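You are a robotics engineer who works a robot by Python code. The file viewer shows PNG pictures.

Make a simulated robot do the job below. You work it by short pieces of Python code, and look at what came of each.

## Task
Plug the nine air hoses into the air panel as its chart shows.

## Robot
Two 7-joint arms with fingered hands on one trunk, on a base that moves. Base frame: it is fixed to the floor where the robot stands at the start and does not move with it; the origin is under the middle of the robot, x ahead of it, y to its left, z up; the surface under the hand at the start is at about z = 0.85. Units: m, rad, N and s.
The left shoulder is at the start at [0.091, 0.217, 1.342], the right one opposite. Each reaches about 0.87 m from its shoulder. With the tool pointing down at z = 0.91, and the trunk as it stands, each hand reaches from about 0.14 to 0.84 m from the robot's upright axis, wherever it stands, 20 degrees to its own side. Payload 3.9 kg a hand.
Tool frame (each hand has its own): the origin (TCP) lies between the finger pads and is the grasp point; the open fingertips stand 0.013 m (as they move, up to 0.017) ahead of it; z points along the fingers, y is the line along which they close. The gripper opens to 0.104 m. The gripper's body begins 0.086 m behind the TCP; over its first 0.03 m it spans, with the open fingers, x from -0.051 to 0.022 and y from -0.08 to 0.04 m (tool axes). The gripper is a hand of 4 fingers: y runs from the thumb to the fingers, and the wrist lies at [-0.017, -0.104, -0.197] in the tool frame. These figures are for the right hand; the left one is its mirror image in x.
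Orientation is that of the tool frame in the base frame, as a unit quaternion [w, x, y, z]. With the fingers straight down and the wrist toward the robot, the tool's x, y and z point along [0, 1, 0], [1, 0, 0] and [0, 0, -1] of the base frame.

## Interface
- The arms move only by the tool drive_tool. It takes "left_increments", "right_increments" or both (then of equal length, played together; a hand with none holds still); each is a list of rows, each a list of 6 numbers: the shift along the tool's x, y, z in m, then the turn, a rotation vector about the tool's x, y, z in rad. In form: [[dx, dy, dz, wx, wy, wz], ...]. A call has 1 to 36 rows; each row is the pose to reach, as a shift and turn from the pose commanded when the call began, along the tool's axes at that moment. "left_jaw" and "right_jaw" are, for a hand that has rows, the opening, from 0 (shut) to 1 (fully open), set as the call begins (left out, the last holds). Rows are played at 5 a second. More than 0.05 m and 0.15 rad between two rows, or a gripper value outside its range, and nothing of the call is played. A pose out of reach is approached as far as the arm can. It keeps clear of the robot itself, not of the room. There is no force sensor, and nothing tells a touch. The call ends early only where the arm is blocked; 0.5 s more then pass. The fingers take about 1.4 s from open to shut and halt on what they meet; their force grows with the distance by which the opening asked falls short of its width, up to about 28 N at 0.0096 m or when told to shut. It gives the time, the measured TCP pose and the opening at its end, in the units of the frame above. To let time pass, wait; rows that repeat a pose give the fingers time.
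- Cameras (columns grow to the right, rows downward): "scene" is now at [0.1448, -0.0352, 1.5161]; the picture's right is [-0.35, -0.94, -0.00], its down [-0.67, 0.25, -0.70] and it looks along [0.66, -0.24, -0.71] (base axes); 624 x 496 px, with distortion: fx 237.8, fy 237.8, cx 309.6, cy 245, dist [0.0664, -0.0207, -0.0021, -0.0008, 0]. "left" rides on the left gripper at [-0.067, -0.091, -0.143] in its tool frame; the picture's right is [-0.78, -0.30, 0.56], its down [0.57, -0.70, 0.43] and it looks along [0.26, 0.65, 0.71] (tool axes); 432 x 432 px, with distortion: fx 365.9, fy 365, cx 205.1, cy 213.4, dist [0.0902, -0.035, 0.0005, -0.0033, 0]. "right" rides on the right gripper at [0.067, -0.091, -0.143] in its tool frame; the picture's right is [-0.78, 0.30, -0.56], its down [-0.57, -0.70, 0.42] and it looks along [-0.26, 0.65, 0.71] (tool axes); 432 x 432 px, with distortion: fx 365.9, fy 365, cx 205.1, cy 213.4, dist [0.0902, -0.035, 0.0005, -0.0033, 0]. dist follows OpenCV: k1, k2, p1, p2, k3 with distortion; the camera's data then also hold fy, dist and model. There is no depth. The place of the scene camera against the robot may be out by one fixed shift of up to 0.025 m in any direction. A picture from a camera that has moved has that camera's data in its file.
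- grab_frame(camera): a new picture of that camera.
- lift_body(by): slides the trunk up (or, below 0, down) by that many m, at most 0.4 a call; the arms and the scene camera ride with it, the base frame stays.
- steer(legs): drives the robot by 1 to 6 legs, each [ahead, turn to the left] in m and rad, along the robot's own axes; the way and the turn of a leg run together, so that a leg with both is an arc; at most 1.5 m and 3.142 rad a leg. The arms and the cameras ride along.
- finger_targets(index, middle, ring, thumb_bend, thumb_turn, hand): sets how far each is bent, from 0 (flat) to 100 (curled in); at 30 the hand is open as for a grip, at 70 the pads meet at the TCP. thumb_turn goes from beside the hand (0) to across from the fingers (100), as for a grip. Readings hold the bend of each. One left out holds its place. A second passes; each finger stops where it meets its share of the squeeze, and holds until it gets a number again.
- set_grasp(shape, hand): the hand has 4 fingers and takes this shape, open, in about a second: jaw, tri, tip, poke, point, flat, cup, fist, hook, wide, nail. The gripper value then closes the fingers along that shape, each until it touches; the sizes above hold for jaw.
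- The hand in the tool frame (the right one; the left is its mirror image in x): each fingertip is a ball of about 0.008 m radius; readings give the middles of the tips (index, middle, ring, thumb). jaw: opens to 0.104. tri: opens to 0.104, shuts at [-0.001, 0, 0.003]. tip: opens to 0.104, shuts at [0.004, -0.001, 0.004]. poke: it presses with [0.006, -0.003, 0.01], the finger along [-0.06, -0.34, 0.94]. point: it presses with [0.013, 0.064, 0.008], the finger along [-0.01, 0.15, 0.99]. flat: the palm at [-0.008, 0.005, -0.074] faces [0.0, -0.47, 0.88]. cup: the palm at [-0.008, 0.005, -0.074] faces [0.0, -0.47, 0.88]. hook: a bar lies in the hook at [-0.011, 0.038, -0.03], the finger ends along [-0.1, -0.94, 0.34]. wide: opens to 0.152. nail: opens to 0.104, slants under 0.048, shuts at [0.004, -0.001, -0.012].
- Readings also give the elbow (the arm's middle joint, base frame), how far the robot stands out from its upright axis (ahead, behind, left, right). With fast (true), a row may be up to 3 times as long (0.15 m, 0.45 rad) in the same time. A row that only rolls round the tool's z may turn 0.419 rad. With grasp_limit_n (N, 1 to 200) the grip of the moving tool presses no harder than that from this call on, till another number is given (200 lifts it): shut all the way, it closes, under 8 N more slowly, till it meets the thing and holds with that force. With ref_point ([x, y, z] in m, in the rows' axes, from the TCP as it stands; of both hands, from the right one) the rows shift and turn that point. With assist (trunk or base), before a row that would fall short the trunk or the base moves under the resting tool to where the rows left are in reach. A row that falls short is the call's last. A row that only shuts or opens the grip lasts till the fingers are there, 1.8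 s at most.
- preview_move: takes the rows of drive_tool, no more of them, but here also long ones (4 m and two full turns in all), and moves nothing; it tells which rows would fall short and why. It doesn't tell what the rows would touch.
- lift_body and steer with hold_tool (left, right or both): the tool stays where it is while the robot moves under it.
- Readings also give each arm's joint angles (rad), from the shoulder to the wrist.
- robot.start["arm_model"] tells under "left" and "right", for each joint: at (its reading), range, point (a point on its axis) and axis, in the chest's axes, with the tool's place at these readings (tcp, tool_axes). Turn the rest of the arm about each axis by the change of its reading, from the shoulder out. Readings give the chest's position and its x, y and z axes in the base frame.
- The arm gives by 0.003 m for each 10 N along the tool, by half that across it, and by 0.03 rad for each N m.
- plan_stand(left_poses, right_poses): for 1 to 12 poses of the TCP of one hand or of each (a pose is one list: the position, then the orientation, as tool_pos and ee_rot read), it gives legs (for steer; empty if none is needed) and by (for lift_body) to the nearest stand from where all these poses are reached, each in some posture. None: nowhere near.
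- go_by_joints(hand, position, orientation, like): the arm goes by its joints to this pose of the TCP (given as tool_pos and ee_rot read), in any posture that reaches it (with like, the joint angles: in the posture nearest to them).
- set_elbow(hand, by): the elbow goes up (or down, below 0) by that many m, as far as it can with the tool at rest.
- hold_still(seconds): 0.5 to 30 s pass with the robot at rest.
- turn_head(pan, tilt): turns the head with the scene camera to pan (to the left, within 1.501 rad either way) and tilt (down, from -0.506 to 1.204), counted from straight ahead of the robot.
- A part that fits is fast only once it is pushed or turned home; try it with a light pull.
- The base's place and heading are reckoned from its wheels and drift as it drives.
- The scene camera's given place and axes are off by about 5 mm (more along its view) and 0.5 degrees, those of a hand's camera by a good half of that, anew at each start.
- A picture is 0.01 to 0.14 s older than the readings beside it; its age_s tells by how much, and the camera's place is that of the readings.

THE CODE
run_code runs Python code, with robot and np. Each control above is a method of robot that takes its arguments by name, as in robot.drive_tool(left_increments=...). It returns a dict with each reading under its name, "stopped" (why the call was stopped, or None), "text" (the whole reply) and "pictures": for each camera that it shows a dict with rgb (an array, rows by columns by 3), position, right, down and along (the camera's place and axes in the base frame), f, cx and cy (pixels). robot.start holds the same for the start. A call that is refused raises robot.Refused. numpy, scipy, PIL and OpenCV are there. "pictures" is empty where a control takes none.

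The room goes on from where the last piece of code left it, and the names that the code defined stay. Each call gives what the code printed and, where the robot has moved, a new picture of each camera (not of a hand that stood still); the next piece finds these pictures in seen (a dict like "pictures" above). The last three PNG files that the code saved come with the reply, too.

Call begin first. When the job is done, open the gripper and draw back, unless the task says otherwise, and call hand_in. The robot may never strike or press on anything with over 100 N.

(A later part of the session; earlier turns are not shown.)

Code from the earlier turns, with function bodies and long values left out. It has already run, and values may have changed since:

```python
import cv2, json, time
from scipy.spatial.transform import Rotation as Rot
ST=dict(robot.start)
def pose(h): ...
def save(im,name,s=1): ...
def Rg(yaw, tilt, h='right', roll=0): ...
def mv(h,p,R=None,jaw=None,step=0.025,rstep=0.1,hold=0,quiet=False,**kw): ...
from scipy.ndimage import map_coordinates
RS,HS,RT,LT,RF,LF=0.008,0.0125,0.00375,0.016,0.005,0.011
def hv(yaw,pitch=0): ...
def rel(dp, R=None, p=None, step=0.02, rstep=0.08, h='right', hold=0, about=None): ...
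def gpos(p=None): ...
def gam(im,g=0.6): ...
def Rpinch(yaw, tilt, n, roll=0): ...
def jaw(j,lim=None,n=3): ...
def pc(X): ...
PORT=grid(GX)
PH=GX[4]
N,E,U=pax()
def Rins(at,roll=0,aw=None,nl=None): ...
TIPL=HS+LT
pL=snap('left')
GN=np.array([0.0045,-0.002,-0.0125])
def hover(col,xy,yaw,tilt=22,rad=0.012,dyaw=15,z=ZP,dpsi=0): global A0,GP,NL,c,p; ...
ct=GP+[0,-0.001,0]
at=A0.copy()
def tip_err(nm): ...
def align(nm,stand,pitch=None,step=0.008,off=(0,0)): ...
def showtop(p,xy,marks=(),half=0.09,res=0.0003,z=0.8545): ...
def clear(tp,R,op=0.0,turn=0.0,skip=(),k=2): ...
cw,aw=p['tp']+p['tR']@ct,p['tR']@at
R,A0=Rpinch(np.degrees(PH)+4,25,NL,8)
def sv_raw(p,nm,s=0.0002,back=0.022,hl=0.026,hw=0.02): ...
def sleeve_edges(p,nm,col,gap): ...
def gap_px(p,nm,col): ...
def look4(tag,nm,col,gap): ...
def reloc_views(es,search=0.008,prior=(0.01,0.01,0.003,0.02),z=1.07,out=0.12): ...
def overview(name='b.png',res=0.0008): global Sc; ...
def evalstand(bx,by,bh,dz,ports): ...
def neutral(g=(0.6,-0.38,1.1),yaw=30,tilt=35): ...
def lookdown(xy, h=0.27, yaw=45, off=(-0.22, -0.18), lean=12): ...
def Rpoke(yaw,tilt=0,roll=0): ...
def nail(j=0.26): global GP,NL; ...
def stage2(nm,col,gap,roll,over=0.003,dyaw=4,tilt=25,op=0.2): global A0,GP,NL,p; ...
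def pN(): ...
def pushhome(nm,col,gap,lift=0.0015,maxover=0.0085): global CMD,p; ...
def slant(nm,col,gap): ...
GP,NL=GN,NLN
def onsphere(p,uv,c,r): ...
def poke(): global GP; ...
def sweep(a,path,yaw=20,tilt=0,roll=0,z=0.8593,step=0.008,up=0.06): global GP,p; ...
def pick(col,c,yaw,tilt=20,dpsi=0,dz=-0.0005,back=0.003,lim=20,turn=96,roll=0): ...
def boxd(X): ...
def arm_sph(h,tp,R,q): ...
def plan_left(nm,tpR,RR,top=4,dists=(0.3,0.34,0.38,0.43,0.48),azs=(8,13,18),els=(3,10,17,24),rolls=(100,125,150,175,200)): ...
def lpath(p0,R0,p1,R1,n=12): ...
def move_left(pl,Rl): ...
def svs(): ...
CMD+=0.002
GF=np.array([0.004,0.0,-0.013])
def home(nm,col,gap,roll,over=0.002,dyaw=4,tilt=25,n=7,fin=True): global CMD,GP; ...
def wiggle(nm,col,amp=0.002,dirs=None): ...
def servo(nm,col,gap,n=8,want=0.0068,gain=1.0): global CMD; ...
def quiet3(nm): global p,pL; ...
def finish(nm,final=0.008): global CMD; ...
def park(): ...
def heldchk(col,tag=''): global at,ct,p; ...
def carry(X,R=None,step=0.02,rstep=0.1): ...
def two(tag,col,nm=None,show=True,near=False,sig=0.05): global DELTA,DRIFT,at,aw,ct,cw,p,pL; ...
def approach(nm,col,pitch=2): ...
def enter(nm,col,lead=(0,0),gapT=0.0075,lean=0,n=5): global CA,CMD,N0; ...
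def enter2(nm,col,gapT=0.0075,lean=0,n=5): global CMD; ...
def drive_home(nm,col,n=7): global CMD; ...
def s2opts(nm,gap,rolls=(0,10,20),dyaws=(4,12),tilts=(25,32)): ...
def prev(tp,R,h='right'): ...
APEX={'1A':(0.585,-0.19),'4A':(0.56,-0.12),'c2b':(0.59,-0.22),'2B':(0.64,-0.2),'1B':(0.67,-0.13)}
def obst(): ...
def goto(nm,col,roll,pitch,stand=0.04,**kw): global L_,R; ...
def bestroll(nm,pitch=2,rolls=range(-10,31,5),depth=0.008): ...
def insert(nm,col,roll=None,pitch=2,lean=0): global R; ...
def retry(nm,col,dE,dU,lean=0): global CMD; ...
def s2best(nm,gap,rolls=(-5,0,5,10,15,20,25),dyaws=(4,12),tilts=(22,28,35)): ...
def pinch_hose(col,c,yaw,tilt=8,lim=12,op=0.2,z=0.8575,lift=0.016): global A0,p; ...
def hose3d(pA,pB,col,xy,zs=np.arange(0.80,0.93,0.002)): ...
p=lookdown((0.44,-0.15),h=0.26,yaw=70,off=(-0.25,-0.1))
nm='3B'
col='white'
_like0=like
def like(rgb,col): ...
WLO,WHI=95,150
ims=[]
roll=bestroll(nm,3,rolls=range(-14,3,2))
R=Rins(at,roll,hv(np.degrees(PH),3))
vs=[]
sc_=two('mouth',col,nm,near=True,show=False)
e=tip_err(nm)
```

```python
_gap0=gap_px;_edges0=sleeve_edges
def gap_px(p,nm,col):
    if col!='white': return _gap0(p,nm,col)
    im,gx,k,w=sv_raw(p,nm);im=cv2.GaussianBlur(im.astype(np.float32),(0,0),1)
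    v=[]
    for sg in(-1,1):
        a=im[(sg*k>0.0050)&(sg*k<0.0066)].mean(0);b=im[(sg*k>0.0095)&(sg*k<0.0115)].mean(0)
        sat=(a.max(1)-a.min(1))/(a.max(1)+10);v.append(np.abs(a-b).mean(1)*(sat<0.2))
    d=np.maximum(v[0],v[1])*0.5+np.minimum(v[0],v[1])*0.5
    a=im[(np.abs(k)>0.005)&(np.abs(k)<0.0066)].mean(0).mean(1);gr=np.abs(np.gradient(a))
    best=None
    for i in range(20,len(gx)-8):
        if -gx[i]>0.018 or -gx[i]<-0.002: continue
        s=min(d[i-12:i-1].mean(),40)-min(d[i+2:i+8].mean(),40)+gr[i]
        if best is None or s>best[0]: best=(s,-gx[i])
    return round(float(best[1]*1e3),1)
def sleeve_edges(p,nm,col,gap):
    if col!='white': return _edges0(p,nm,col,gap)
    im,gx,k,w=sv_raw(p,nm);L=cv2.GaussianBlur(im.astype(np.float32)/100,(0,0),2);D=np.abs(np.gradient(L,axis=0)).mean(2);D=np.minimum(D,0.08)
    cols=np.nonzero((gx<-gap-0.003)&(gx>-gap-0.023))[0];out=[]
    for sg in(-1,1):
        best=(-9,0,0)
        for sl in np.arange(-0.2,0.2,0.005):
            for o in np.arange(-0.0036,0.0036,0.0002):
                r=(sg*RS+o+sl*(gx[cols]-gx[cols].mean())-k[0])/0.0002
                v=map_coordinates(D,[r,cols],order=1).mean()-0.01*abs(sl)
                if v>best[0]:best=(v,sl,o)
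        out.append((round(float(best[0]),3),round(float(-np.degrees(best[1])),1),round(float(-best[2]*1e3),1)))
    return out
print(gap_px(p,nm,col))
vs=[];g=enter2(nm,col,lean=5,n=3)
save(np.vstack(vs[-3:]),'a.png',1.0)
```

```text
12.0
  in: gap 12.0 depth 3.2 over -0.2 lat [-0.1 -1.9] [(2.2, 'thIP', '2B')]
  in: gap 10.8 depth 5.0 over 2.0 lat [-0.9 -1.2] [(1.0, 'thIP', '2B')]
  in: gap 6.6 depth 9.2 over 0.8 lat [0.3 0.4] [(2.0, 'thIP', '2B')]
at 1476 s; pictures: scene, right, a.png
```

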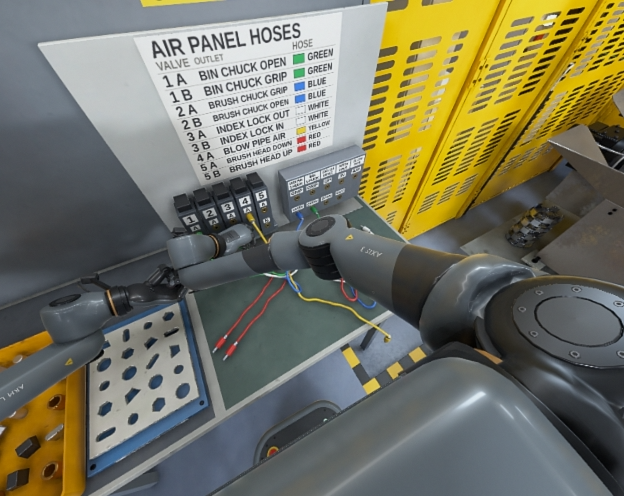

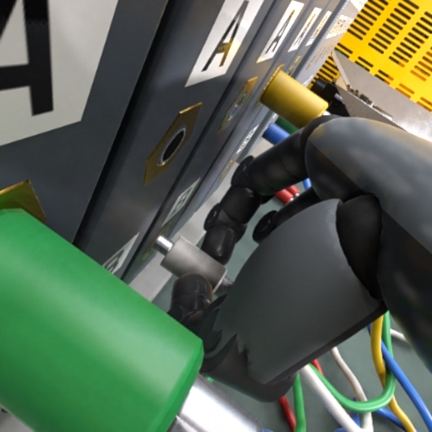

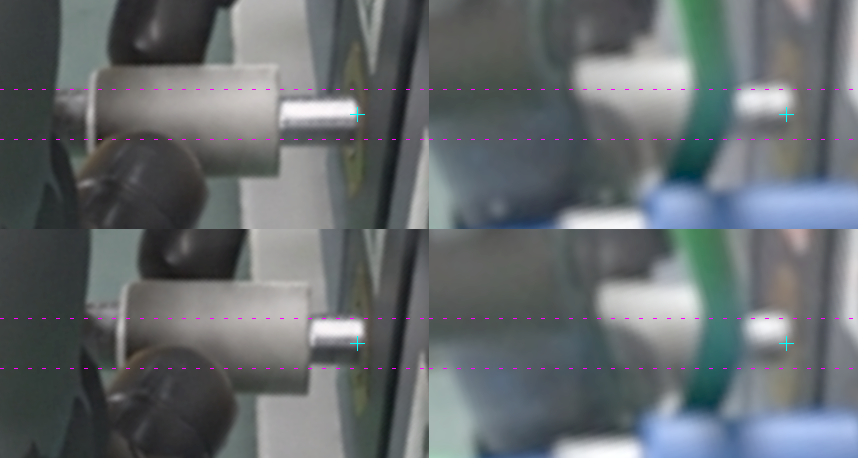

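```python
def pathclear(tp1,R1,op=0.002,n=7):
    p0,R0=pose('right');rv=Rot.from_matrix(R0.T@R1).as_rotvec()
    return [clear(p0+(tp1-p0)*t,R0@Rot.from_rotvec(rv*t).as_matrix(),op,0,k=1)[0] for t in np.linspace(0,1,n)]
o,cl=s2best(nm,0.0066,rolls=(-10,-5,0,5,10,15),dyaws=(4,12,20),tilts=(22,28,35,42))
R,_=Rpinch(np.degrees(PH)+o['dyaw'],o['tilt'],[0.0085,0.025,0.0008],o['roll'])
print(pathclear(PORT[nm]-N*0.0396+U*0.001-R@GN,R))
```

```text
s2 15 12 35 (9.6, 'thIP', '2B') m 0.36 left 0.089
[(3.8, 'thIP', '2B'), (2.0, 'thIP', '2B'), (1.5, 'ixMCP', '4A'), (3.1, 'ixMCP', '4A'), (5.7, 'thIP', '2B'), (8.7, 'thIP', '2B'), (12.0, 'thIP', '2B')]
at 1476 s; pictures: none, as the robot has not moved
```

```python
def toferrule(nm,col,gap,roll,dyaw,tilt,over=0.001,op=0.2):
    global GP,NL,A0
    rel(-N*over,None,p,step=0.003);jaw(op,200)
    GP,NL=GF.copy(),[0.0085,0.025,0.0008]
    R,A0=Rpinch(np.degrees(PH)+dyaw,tilt,NL,roll)
    rel(PORT[nm]-N*(gap+0.034)+U*0.0005-E*0.001-gpos(),R,about=GP,step=0.005,rstep=0.06)
    quiet3(nm);g=gap_px(p,nm,col);print('open: gap',g,slant(nm,col,g/1e3)[0].round(1),'pinch',np.round((pc(gpos(p))-pc(PORT[nm]))*1e3,1),clear(p['tp'],p['tR'],0.002,0))
    return g/1e3
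def closepush(nm,col,g,n=8,dE=-0.001,dU=0.0):
    global CMD
    rel(PORT[nm]-N*(g+0.0325)+U*dU+E*dE-gpos(p),None,p,step=0.004);jaw(0,200)
    quiet3(nm);CMD=pN();servo(nm,col,g,n);return gap_px(p,nm,col)
vs=[]
g=toferrule(nm,col,0.0066,**o)
save(np.vstack(vs),'a.png',1.2)
```

```text
open: gap 6.6 [-0.8  1.5] pinch [-39.    0.1   0.7] [(10.8, 'thIP', '2B'), (19.2, 'thumb', '2B')]
at 1481 s; pictures: scene, right, a.png
```

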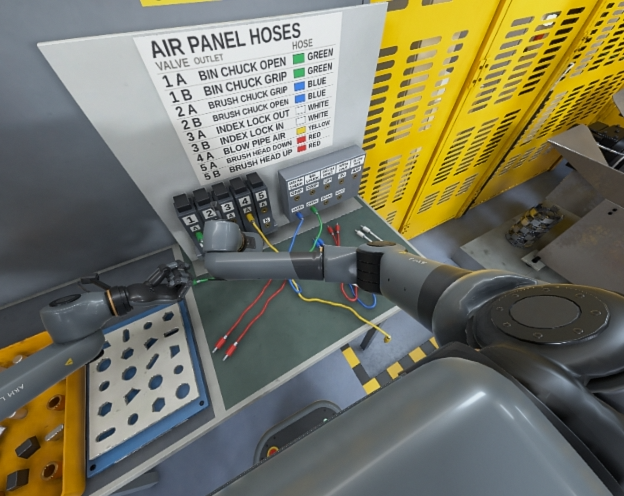

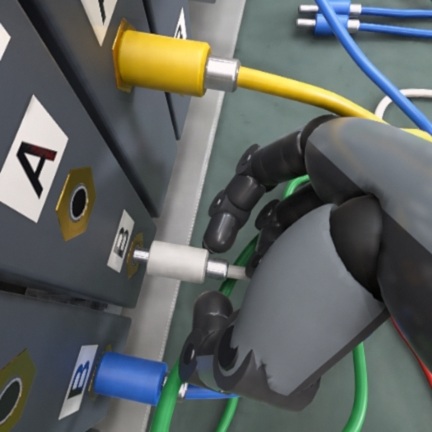

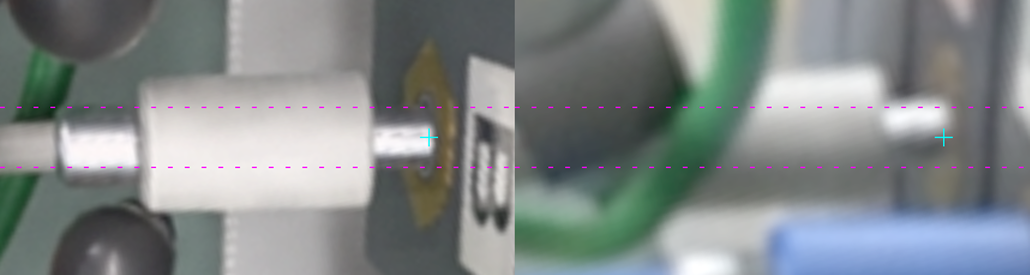

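```python
vs=[]
g2=closepush(nm,col,g,n=7,dE=-0.0005)
save(np.vstack(vs[:1]+vs[-2:]),'a.png',1.0)
```

```text
gap 6.0 over 0.0 lean [1.5 2.2] pinch -38.8 0.07 0.035 0.071
  gap 6.0 over 3.3 lean [-0.5  2. ] pinch -38.1 0.063 0.035 0.063
  gap 6.6 over 7.3 lean [-1.2  0.4] pinch -38.1 0.073 0.034 0.061
   wiggle
  gap 6.0 over 7.4 lean [-1.4  0.5] pinch -37.7 0.07 0.038 0.061
   wiggle
  gap 5.8 over 7.4 lean [-1.6  0.6] pinch -37.3 0.065 0.034 0.063
   wiggle
  gap 5.6 over 7.2 lean [-0.6  0.2] pinch -36.7 0.072 0.034 0.065
  gap 5.6 over 7.8 lean [-0.6  1.4] pinch -36.7 0.066 0.036 0.063
   wiggle
  gap 5.2 over 7.5 lean [-0.8  0.3] pinch -36.4 0.065 0.039 0.065
at 1493 s; pictures: scene, right, a.png
```

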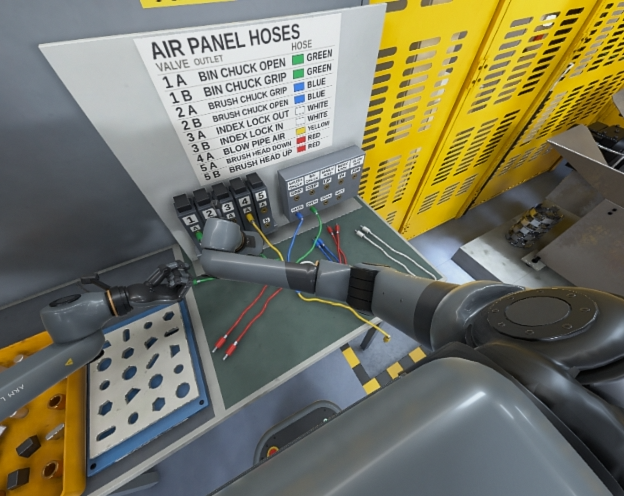

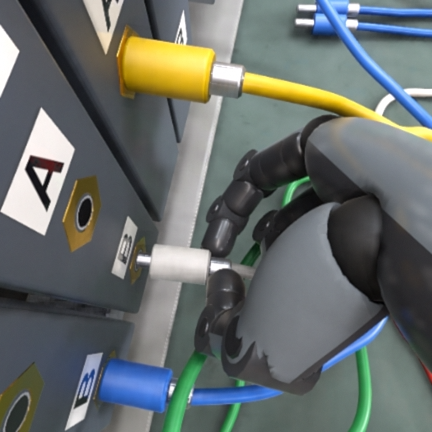

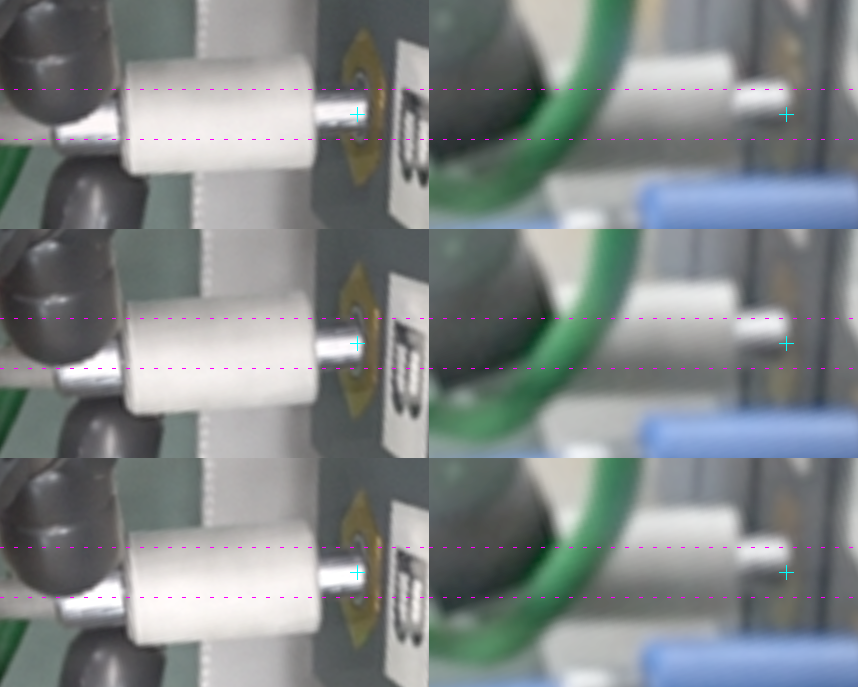

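```python
def sleeve_edges(p,nm,col,gap):
    if col!='white': return _edges0(p,nm,col,gap)
    im,gx,k,w=sv_raw(p,nm);L=cv2.GaussianBlur(im.astype(np.float32)/100,(0,0),2);D=np.abs(np.gradient(L,axis=0)).mean(2)
    cols=np.nonzero((gx<-gap-0.002)&(gx>-gap-0.024))[0];out=[]
    for sg in(-1,1):
        rows=np.abs(k-sg*RS)<0.005;Dn=D/(D[rows].max(0)+0.012)
        best=(-9,0,0)
        for sl in np.arange(-0.2,0.2,0.005):
            for o in np.arange(-0.0036,0.0036,0.0002):
                r=(sg*RS+o+sl*(gx[cols]-gx[cols].mean())-k[0])/0.0002
                v=map_coordinates(Dn,[r,cols],order=1).mean()
                if v>best[0]:best=(v,sl,o)
        out.append((round(float(best[0]),3),round(float(-np.degrees(best[1])),1),round(float(-best[2]*1e3),1)))
    return out
print(slant(nm,col,0.0052),sleeve_edges(pL,nm,col,0.0052))
vs=[]
rel(-E*0.0035-N*0.002,None,p,step=0.002);CMD-=0.002;quiet3(nm)
servo(nm,col,0.005,5)
save(np.vstack(vs[:1]+vs[-2:]),'a.png',1.0)
```

```text
(array([-1.671,  2.083]), (0.795, 1.4, 1.2), [(0.654, -2.9, -2.6), (0.853, 4.6, -1.2)]) [(0.702, 4.6, 0.4), (0.795, 1.4, 1.2)]
  gap 5.4 over 5.8 lean [-1.3  0.5] pinch -36.7 0.838 0.588 0.844
  gap 5.2 over 7.6 lean [-0.6  1.7] pinch -36.4 0.839 0.65 0.867
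  gap 5.4 over 8.1 lean [-1.   0.4] pinch -36.7 0.806 0.631 0.851
   wiggle
  gap 4.6 over 7.1 lean [-1.6  0.6] pinch -36.0 0.827 0.628 0.826
  gap 4.8 over 8.0 lean [-1.4  0.5] pinch -36.2 0.82 0.637 0.839
   wiggle
  gap 4.6 over 7.7 lean [ 0. -0.] pinch -36.0 0.813 0.614 0.82
at 1500 s; pictures: scene, a.png
```

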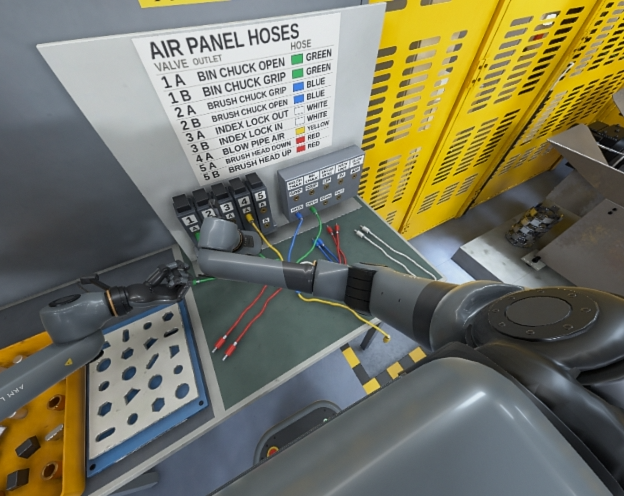

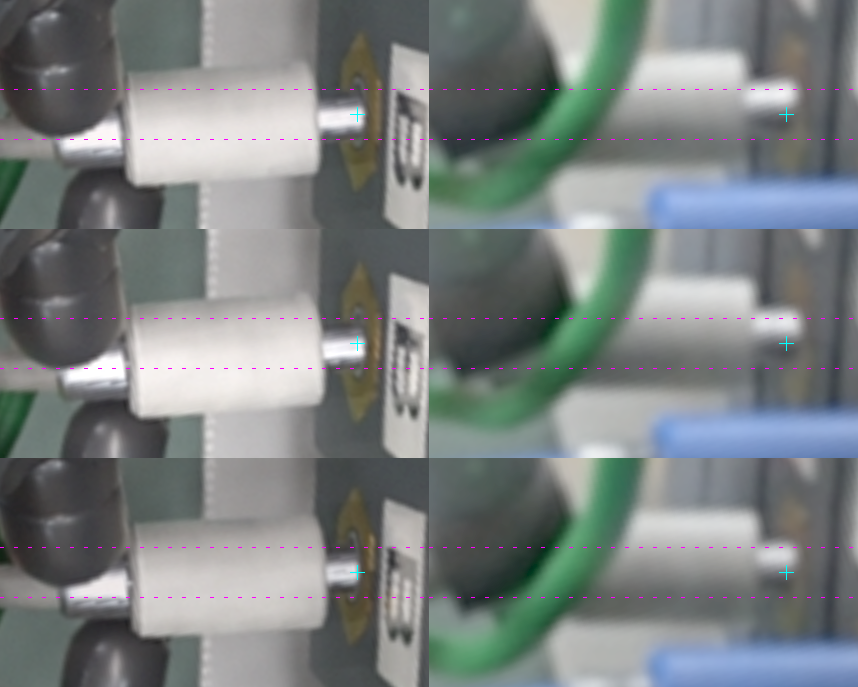

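```python
print(np.round((pc(gpos(p))-pc(PORT[nm]))*1e3,1),p['tips'][[0,3]],clear(p['tp'],p['tR'],0,0,k=4),sleeve_edges(p,nm,col,0.0046),ST['right_joint angles'])
print([k for k in ST if k not in('pictures','text')])
save(np.hstack([cv2.resize(p['rgb'],(650,650),interpolation=cv2.INTER_CUBIC),cv2.resize(gam(pL['rgb'])[100:400,130:430],(650,650),interpolation=cv2.INTER_CUBIC)]),'a.png')
```

```text
[-36.   -0.7   3.3] [[ 0.0077  0.0145 -0.0108]
 [-0.0006 -0.0065 -0.015 ]] [(12.5, 'thIP', '2B'), (19.7, 'thumb', '2B'), (22.8, 'ixMCP', '4A'), (25.6, 'index', 'valves')] [(0.614, -4.6, -1.6), (0.82, 3.4, -0.2)] [0.674, 0.211, -0.892, 1.309, 0.154, -1.571, 2.833]
['stopped', 't', 'left_tool_pos', 'left_ee_rot', 'left_gripper_width', 'left_shape', 'left_bend', 'left_fingertips', 'left_joint angles', 'left_elbow', 'right_tool_pos', 'right_ee_rot', 'right_gripper_width', 'right_shape', 'right_bend', 'right_fingertips', 'right_joint angles', 'right_elbow', 'trunk travel left (down, up)', 'robot x, y, heading', 'stands out', 'chest position', 'chest axes', 'head pan, tilt', 'arm_model', "right joints allow a turn about the tool's z of", 'taken', "left joints allow a turn about the tool's z of", 'left hand out of reach, approached as far as the arm can', 'right hand out of reach, approached as far as the arm can']
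at 1500 s; pictures: a.png
```

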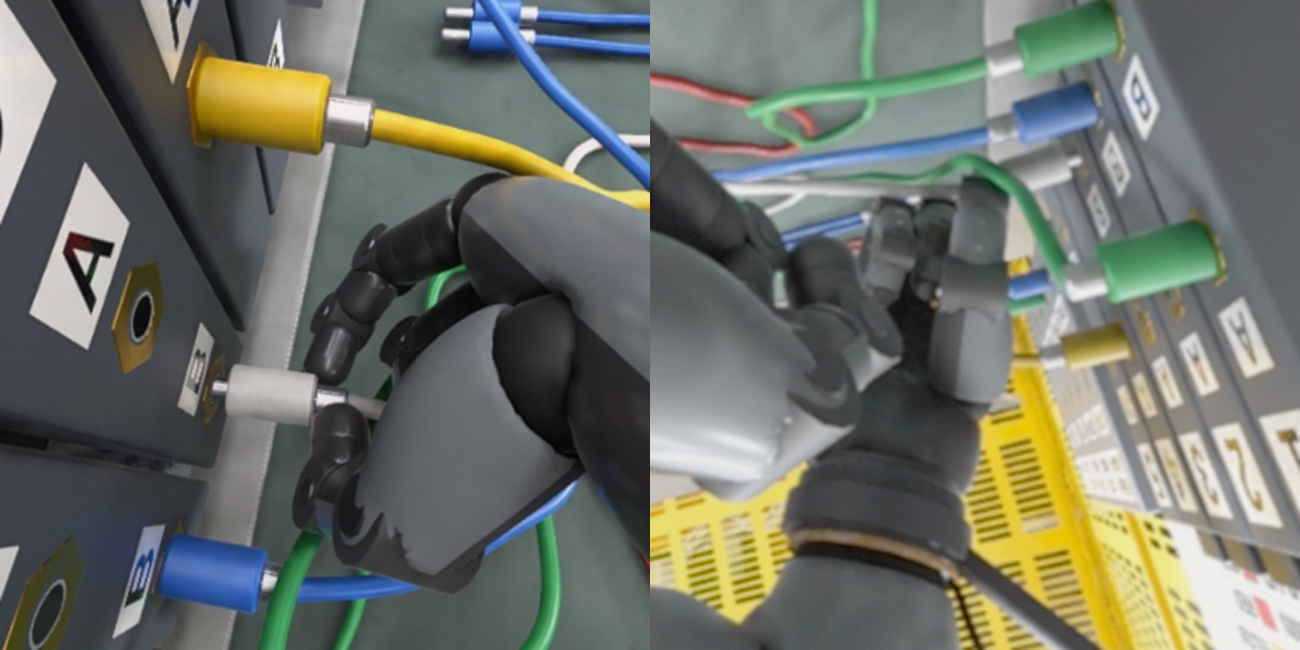

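```python
def slant(nm,col,gap):
    eL=sleeve_edges(pL,nm,col,gap);eR=sleeve_edges(p,nm,col,gap)
    if abs(eR[0][1]-eR[1][1])>2.5: sR=max(eR)[1]
    else: sR=(eR[0][0]*eR[0][1]+eR[1][0]*eR[1][1])/(eR[0][0]+eR[1][0]+1e-6)
    sL=eL[1][1];wR=sv_raw(p,nm)[3];wL=sv_raw(pL,nm)[3]
    a=np.linalg.solve([[wR@E,wR[2]],[wL@E,wL[2]]],[-sR,-sL])
    return a,eL[1],eR
def nudge(dN,dE=0,dU=0):
    global CMD
    rel(N*dN+E*dE+U*dU,None,p,step=0.0025);CMD+=dN;quiet3(nm);g=gap_px(p,nm,col)
    print('gap',g,'over %.1f'%((CMD-pN())*1e3),'lean',slant(nm,col,max(g,0)/1e3)[0].round(1),'pinch',np.round((pc(gpos(p))-pc(PORT[nm]))*1e3,1),p['tips'][[0,3],1])
vs=[]
nudge(-0.006);nudge(0.003,-0.001);nudge(0.003)
save(np.vstack(vs),'a.png',1.0)
```

```text
gap 4.0 over 1.8 lean [-2.7  0.9] pinch [-36.1  -1.7   4.2] [ 0.0149 -0.0079]
gap 4.2 over 4.5 lean [-2.5  0.9] pinch [-35.9  -2.1   3.5] [ 0.0149 -0.007 ]
gap 2.8 over 6.4 lean [-2.3  0.8] pinch [-34.7  -1.2   4.5] [ 0.0149 -0.007 ]
at 1504 s; pictures: scene, a.png
```

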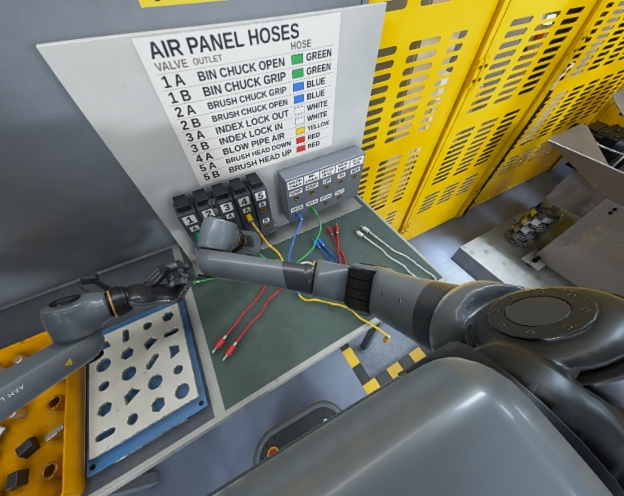

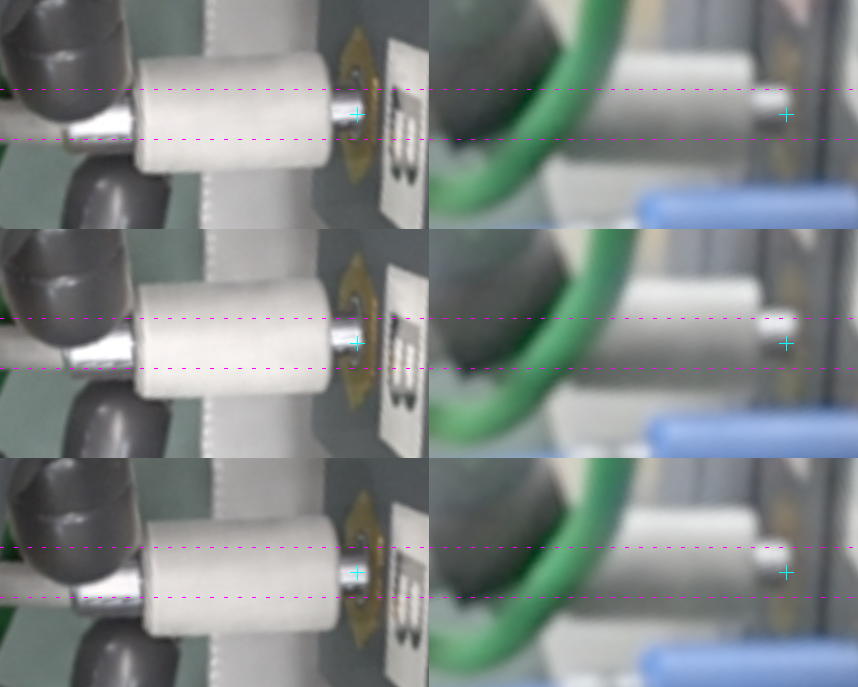

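```python
vs=[]
nudge(0.0005,-0.002);nudge(0.002,-0.001);nudge(0.0015)
save(np.vstack(vs),'a.png',1.0)
```

```text
gap 3.2 over 7.3 lean [-0.9  0.3] pinch [-35.2  -1.7   4.4] [ 0.0151 -0.0062]
gap -0.8 over 4.9 lean [-0.3  1.9] pinch [-30.8  -3.1   3.8] [ 0.0151 -0.0062]
gap -0.8 over 6.3 lean [-0.3  1.6] pinch [-30.7  -3.1   3.9] [ 0.0151 -0.0062]
at 1507 s; pictures: scene, right, a.png
```

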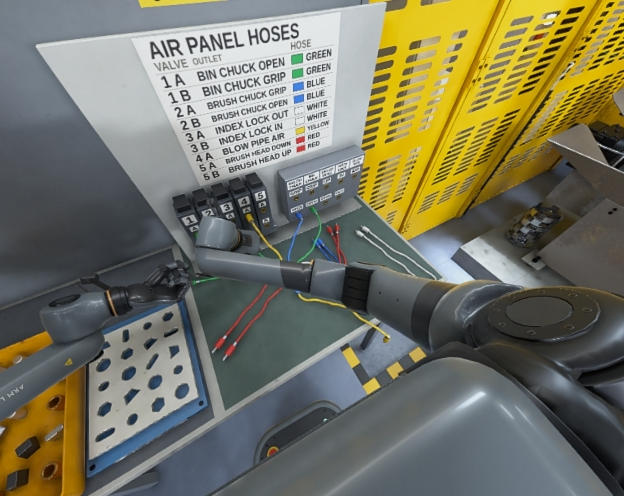

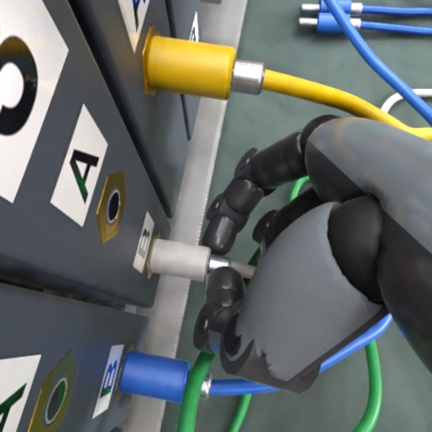

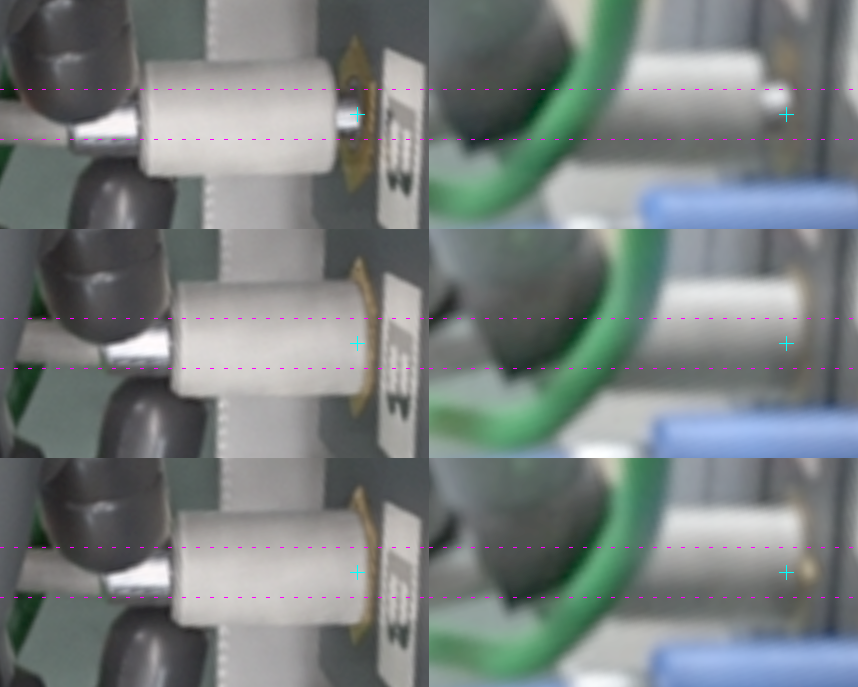

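```python
vs=[];finish(nm);save(np.vstack(vs[-3:]),'a.png',1.0)
rel(-N*0.03+U*0.05);park()
def away():
    rel([-0.04,-0.10,0.02],Rg(20,35),about=GP,step=0.03,rstep=0.12);neutral();overview()
away()
```

```text
final pinch [-30.6  -3.4   4. ] [ 0.0091  0.0151 -0.0116 -0.0006 -0.0062 -0.0144] cam [-0.0357  0.0705  1.1185]
pull pinch [-32.   -4.1   5.3] [ 0.0095  0.0156 -0.01   -0.0006 -0.0062 -0.0144] cam [-0.0386  0.0696  1.1198]
free pinch [-79.8  -4.8  68.1] [ 0.0094  0.0199 -0.0124  0.0006 -0.0219 -0.0126] cam [-0.0886  0.0704  1.1818]
left direct [0.085 0.088 0.123]
[0.056, 1.819, -0.843, 2.414, 0.915, 0.518, -1.501]
ik [-0.1   0.5  -0.05  2.24  0.14 -1.28  1.37] 0.0
[-0.117, 0.646, -0.087, 2.25, 0.188, -1.244, 1.487] [0.1198, -0.3555, 1.1036]
at 1527 s; pictures: scene, right, left, a.png, b.png
```

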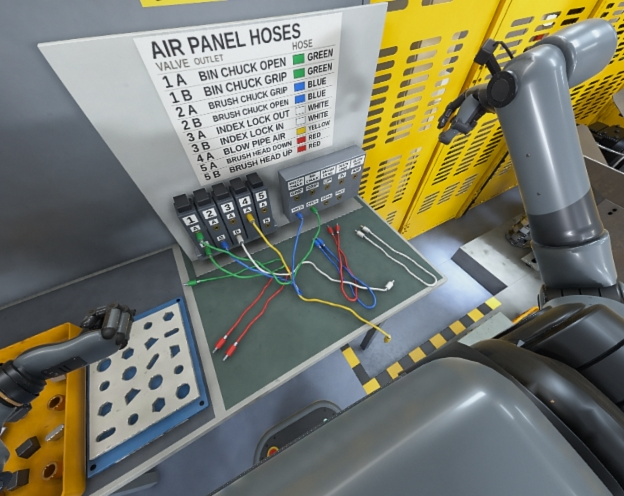

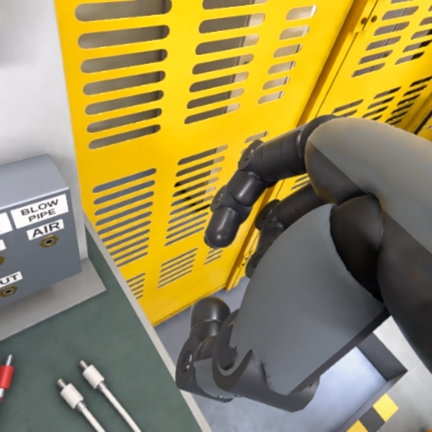

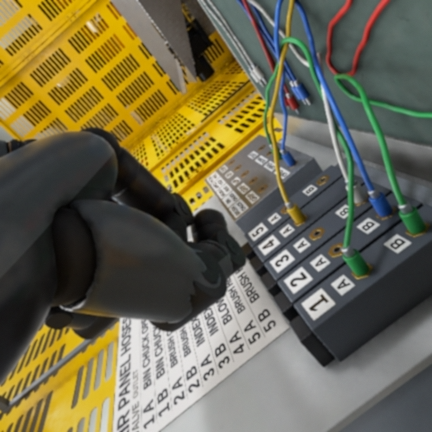

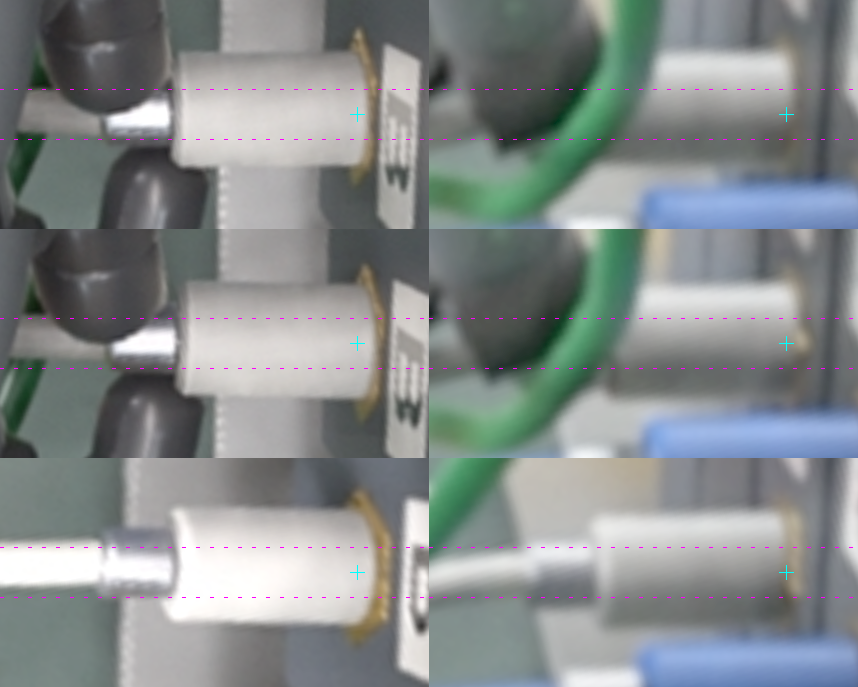

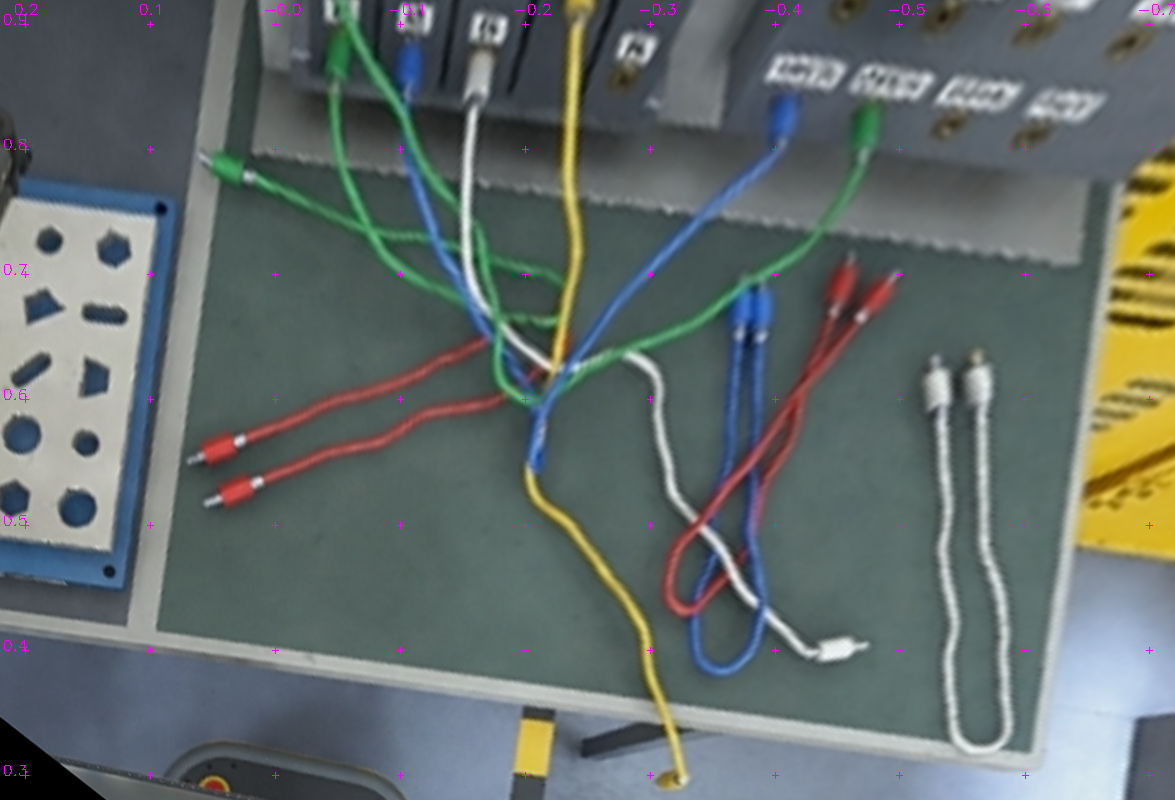

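```python
APEX.update({'3B':(0.62,-0.2),'4A':(0.58,-0.215),'1A':(0.60,-0.19)})
neutral((0.58,-0.3,1.03),45,25)
rel([-0.03,0.1,-0.02],Rg(70,15),about=GP,step=0.03)
p=lookdown((0.55,0.0),h=0.26,yaw=80,off=(-0.25,-0.1))
save(showtop(p,(0.54,-0.01),half=0.11,res=0.0003),'b.png');pA=p
```

```text
ik [-0.18  0.49 -0.26  2.25  0.06 -1.23  1.2 ] 0.0
[-0.176, 0.482, -0.258, 2.244, 0.058, -1.243, 1.196] [0.1085, -0.3106, 1.0783]
at 1533 s; pictures: scene, right, b.png
```

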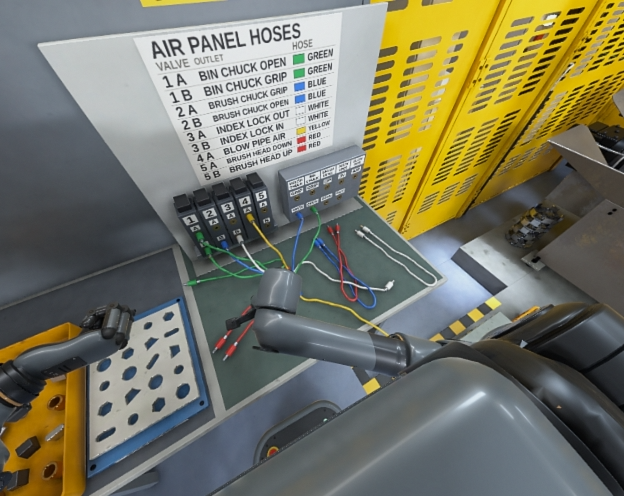

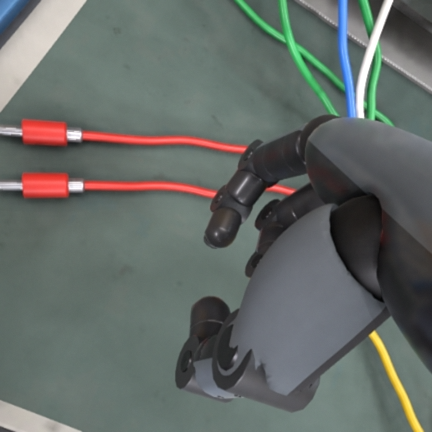

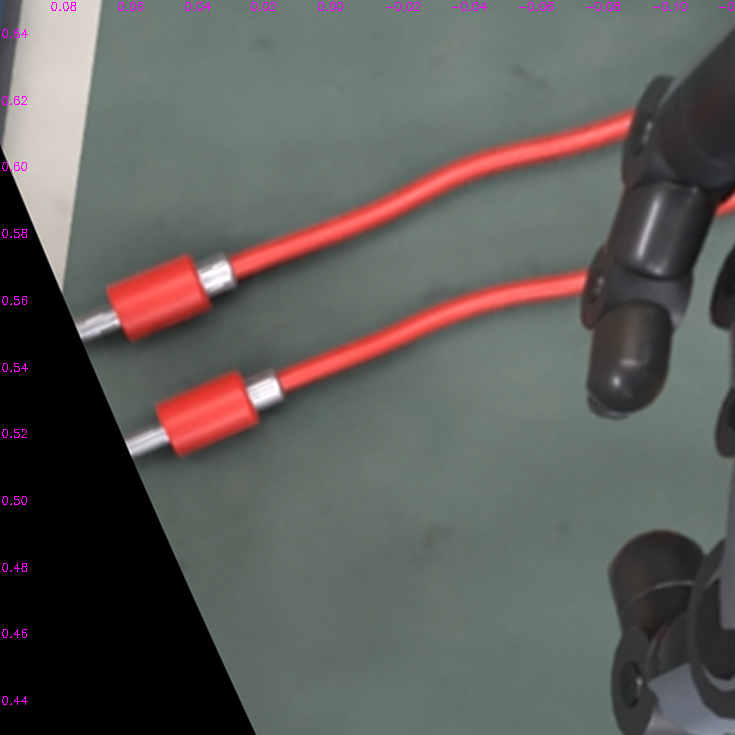

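```python
poke()
im=sweep((0.578,-0.038),[(0.532,-0.052)],yaw=70,up=0.07)
nail()
c,yaw,sc_=hover('red',(0.48,0.015),118,20,rad=0.03,dyaw=30)
save(showtop(p,(0.5,0.02),half=0.08,marks=[c]),'b.png')
```

```text
down [ 0.5774 -0.0384  0.8584] [ 0.0067 -0.009  -0.0016] [ 0.0067 -0.009  -0.0016]
end [ 0.5326 -0.0519  0.8594] [ 0.0067 -0.009  -0.0016]
hover [0.4843 0.024  0.859 ] 116.7 0.8 [0.166, 0.703, -1.131, 2.098, 0.178, -0.894, 1.019]
at 1550 s; pictures: scene, right, b.png
```

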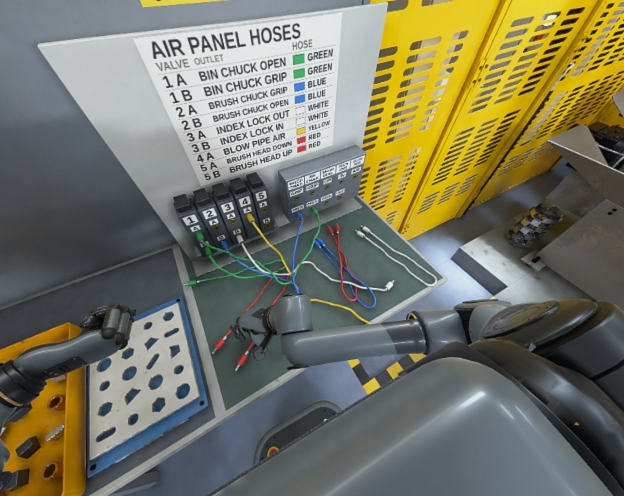

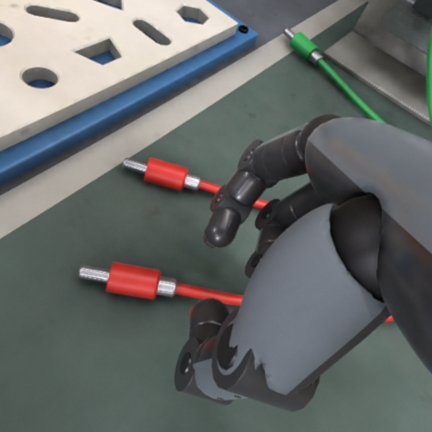

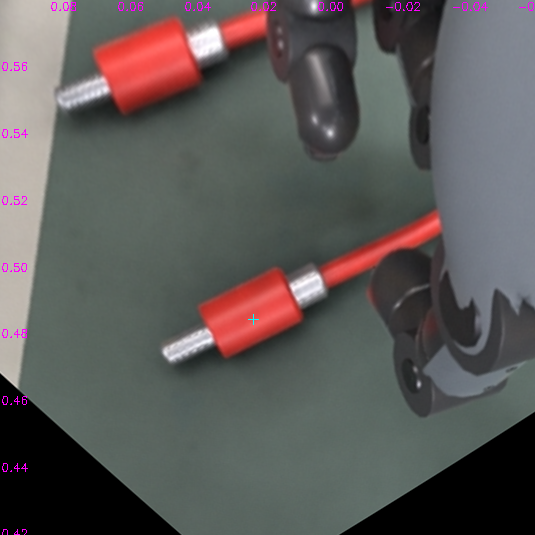

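```python
nm='5B';col='red';hs=[]
pick(col,c,yaw,20,back=0.005,lim=26,turn=97.5)
carry([0.50,0.0,0.93],Rins(at,0,hv(105,15)),step=0.015)
carry([0.56,-0.09,1.02],Rins(at,0,hv(55,25)));hs.append(heldchk(col))
carry([0.64,-0.22,1.04],Rins(at,10,hv(10,20)));hs.append(heldchk(col))
save(np.hstack(hs),'b.png')
for pt in(2,8): bestroll(nm,pt,rolls=range(0,41,5))
```

```text
clear [(227.5, 'rMCP', '2B'), (227.7, 'rMCP', '1B')] 0.58
down 0.86 [-0.005  -0.0007 -0.0004] [0.126, 0.576, -1.189, 1.934, 0.021, -0.827, 1.08]
held 0.84 [ 13.9  -2.7 -10.3] [12.3  6.5] ahead 4.8 up -0.8 gap 26.9 0.0117
[ 0.0082  0.0093 -0.0115  0.0109 -0.0174 -0.0127]
held  1563.8 0.82 [13.   6.3] ahead 4.5 up -1.5 gap 26.9 [ 0.554 -0.093  1.017]
held  1566.8 0.83 [12.7  9.6] ahead 4.9 up -1.6 gap 26.9 [ 0.636 -0.219  1.039]
[((-1.1, 'thB', '4A'), 0), ((2.7, 'thB', '4A'), 5), ((7.9, 'thB', '4A'), 10), ((10.6, 'thMCP', '4A'), 15), ((13.0, 'thMCP', '4A'), 20), ((14.4, 'ixDIP', 'valves'), 25), ((14.2, 'ixDIP', 'valves'), 30), ((13.8, 'ixDIP', 'valves'), 35), ((12.8, 'ixDIP', 'rail'), 40)]
[((5.9, 'thB', '4A'), 0), ((8.7, 'thB', '4A'), 5), ((12.7, 'thB', '4A'), 10), ((14.5, 'ixDIP', 'valves'), 15), ((14.1, 'ixDIP', 'valves'), 20), ((13.6, 'ixDIP', 'valves'), 25), ((13.1, 'ixDIP', 'valves'), 30), ((11.5, 'ixDIP', 'rail'), 35), ((9.8, 'ixDIP', 'rail'), 40)]
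at 1567 s; pictures: scene, right, a.png, b.png
```

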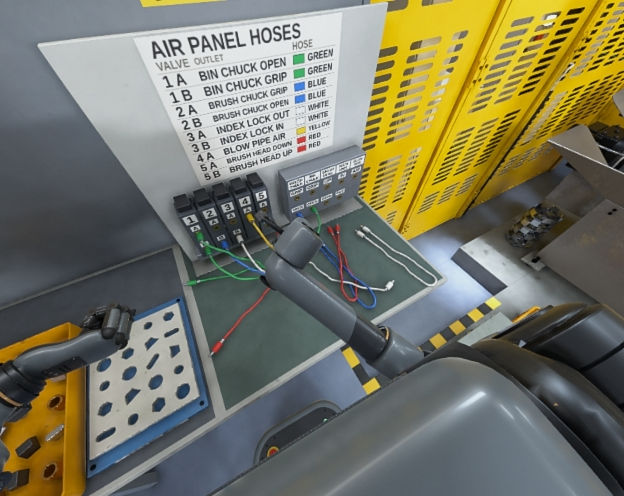

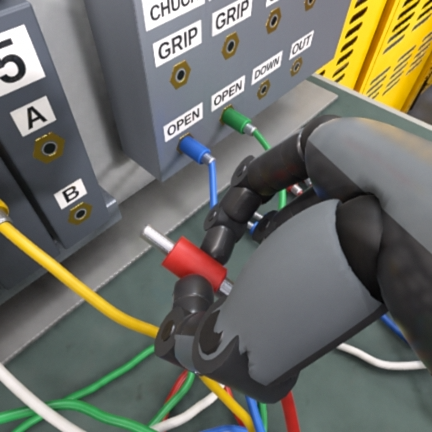

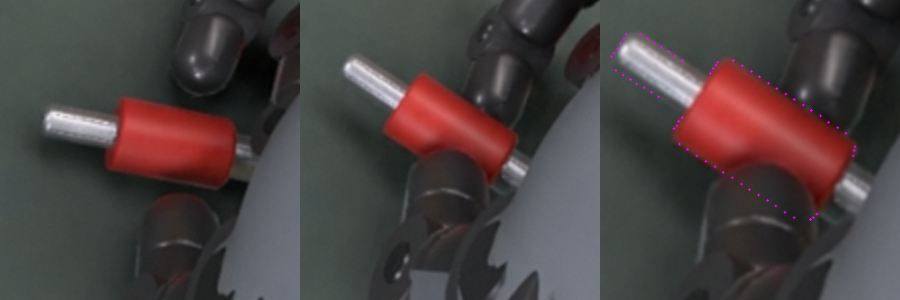

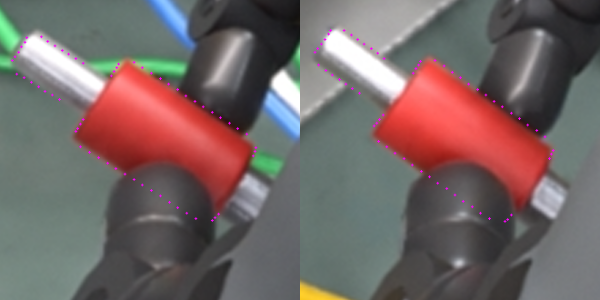

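```python
vs=[];ims=[]
carry([0.695,-0.255,0.985],Rins(at,20,hv(0,8)),step=0.015)
sc_=goto(nm,col,20,3,stand=0.035,azs=(10,15,20),els=(9,13,17),dists=(0.3,0.34,0.38))
save(np.hstack(ims),'b.png',0.7)
if sc_>0.9:
    g=insert(nm,col,20)
    save(np.vstack(vs[:2]+vs[2:][-2:]),'a.png',1.0)
```

```text
clear at 8mm [(13.8, 'thMCP', '4A'), (14.6, 'ixDIP', 'valves'), (15.6, 'index', 'valves')] margin 0.42
(0.3, 15, 9, 175) [0.048 0.012 0.068] 0.93 [ 0.4   0.52 -0.85  1.33 -0.69  0.6  -1.19]
(0.3, 20, 9, 175) [0.065 0.02  0.057] 0.91 [ 0.34  0.51 -0.84  1.41 -0.73  0.46 -1.18]
left direct [0.048 0.012 0.066]
standoff 1576.2 2 0 tip [-36.6  -0.6   6.8] dir [-2.9 11.1] sc 1.35 [4.2 9.9] ahead 4.5 up -1.1 gap 26.9 drift [0.2 5.5]
[0.367, 0.209, -0.497, 1.541, -0.068, -1.595, 2.018]
near 1578.0 -0.8 None tip [-13.   -0.3  -0.6] dir [0.  1.5] sc 1.08 [4.8 9.9] ahead 4.4 up -1.2 gap 26.9 drift [-0.1 -0.5]
mouth 1579.6 None None tip [-2.9 -0.  -1.8] dir [-0.9 -1.2] sc 0.85 [ 7.1 11.6] ahead 4.4 up -1.0 gap 26.9 drift [ 0.5 -1.3]
clear in [(-4.5, 'cam', 'caps'), (8.5, 'cam', 'valves')]
at 1580 s; pictures: scene, right, left, b.png, a.png
```

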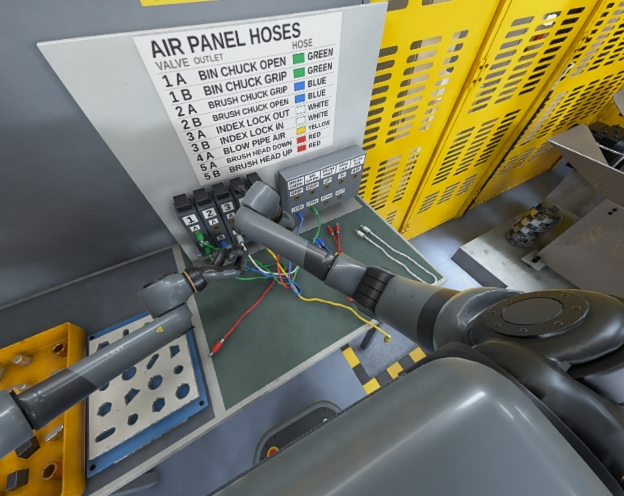

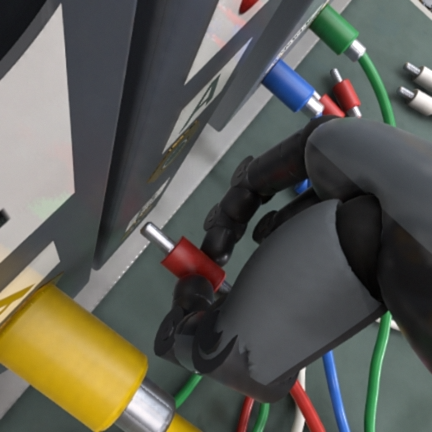

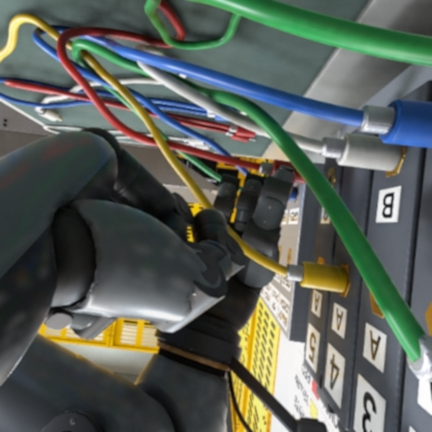

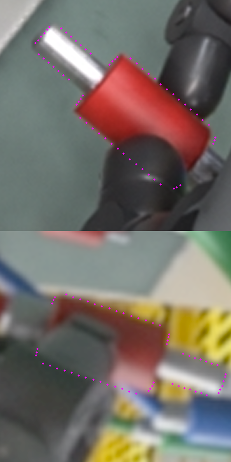

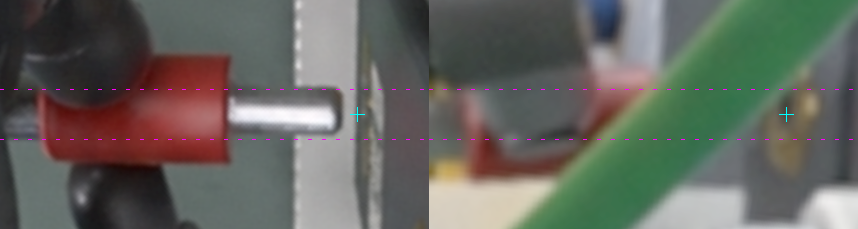

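```python
vs=[];ims=[]
R=Rot.from_rotvec(E*np.radians(6)).as_matrix()@p['tR'];rel(-N*0.005,R,p,about=ct+TIPL*at,step=0.005)
l0,L0=pose('left');mv('left',l0-N*0.014+U*0.008)
two('near',col,nm,near=True);svs();print(clear(p['tp']+N*(-tip_err(nm)[0]+0.009),p['tR'],0,0.008,k=3))
save(np.vstack(vs),'a.png',1.2)
```

```text
mv err [ 0.0017  0.0022 -0.0023] 0.0 ["left joints allow a turn about the tool's z of: [1.396, -6.283]", 'trunk travel left (down, up): [-0.794, 0.146]']
near 1582.1 0.2 None tip [-9.   1.8 -2.9] dir [-1.4  5.6] sc 1.43 [ 5.9 11.6] ahead 4.3 up -2.6 gap 26.9 drift [ 0.6 -1.2]
[(9.3, 'cam', 'caps'), (10.4, 'cam', 'valves'), (12.8, 'ixDIP', 'valves')]
at 1582 s; pictures: scene, right, left, a.png
```

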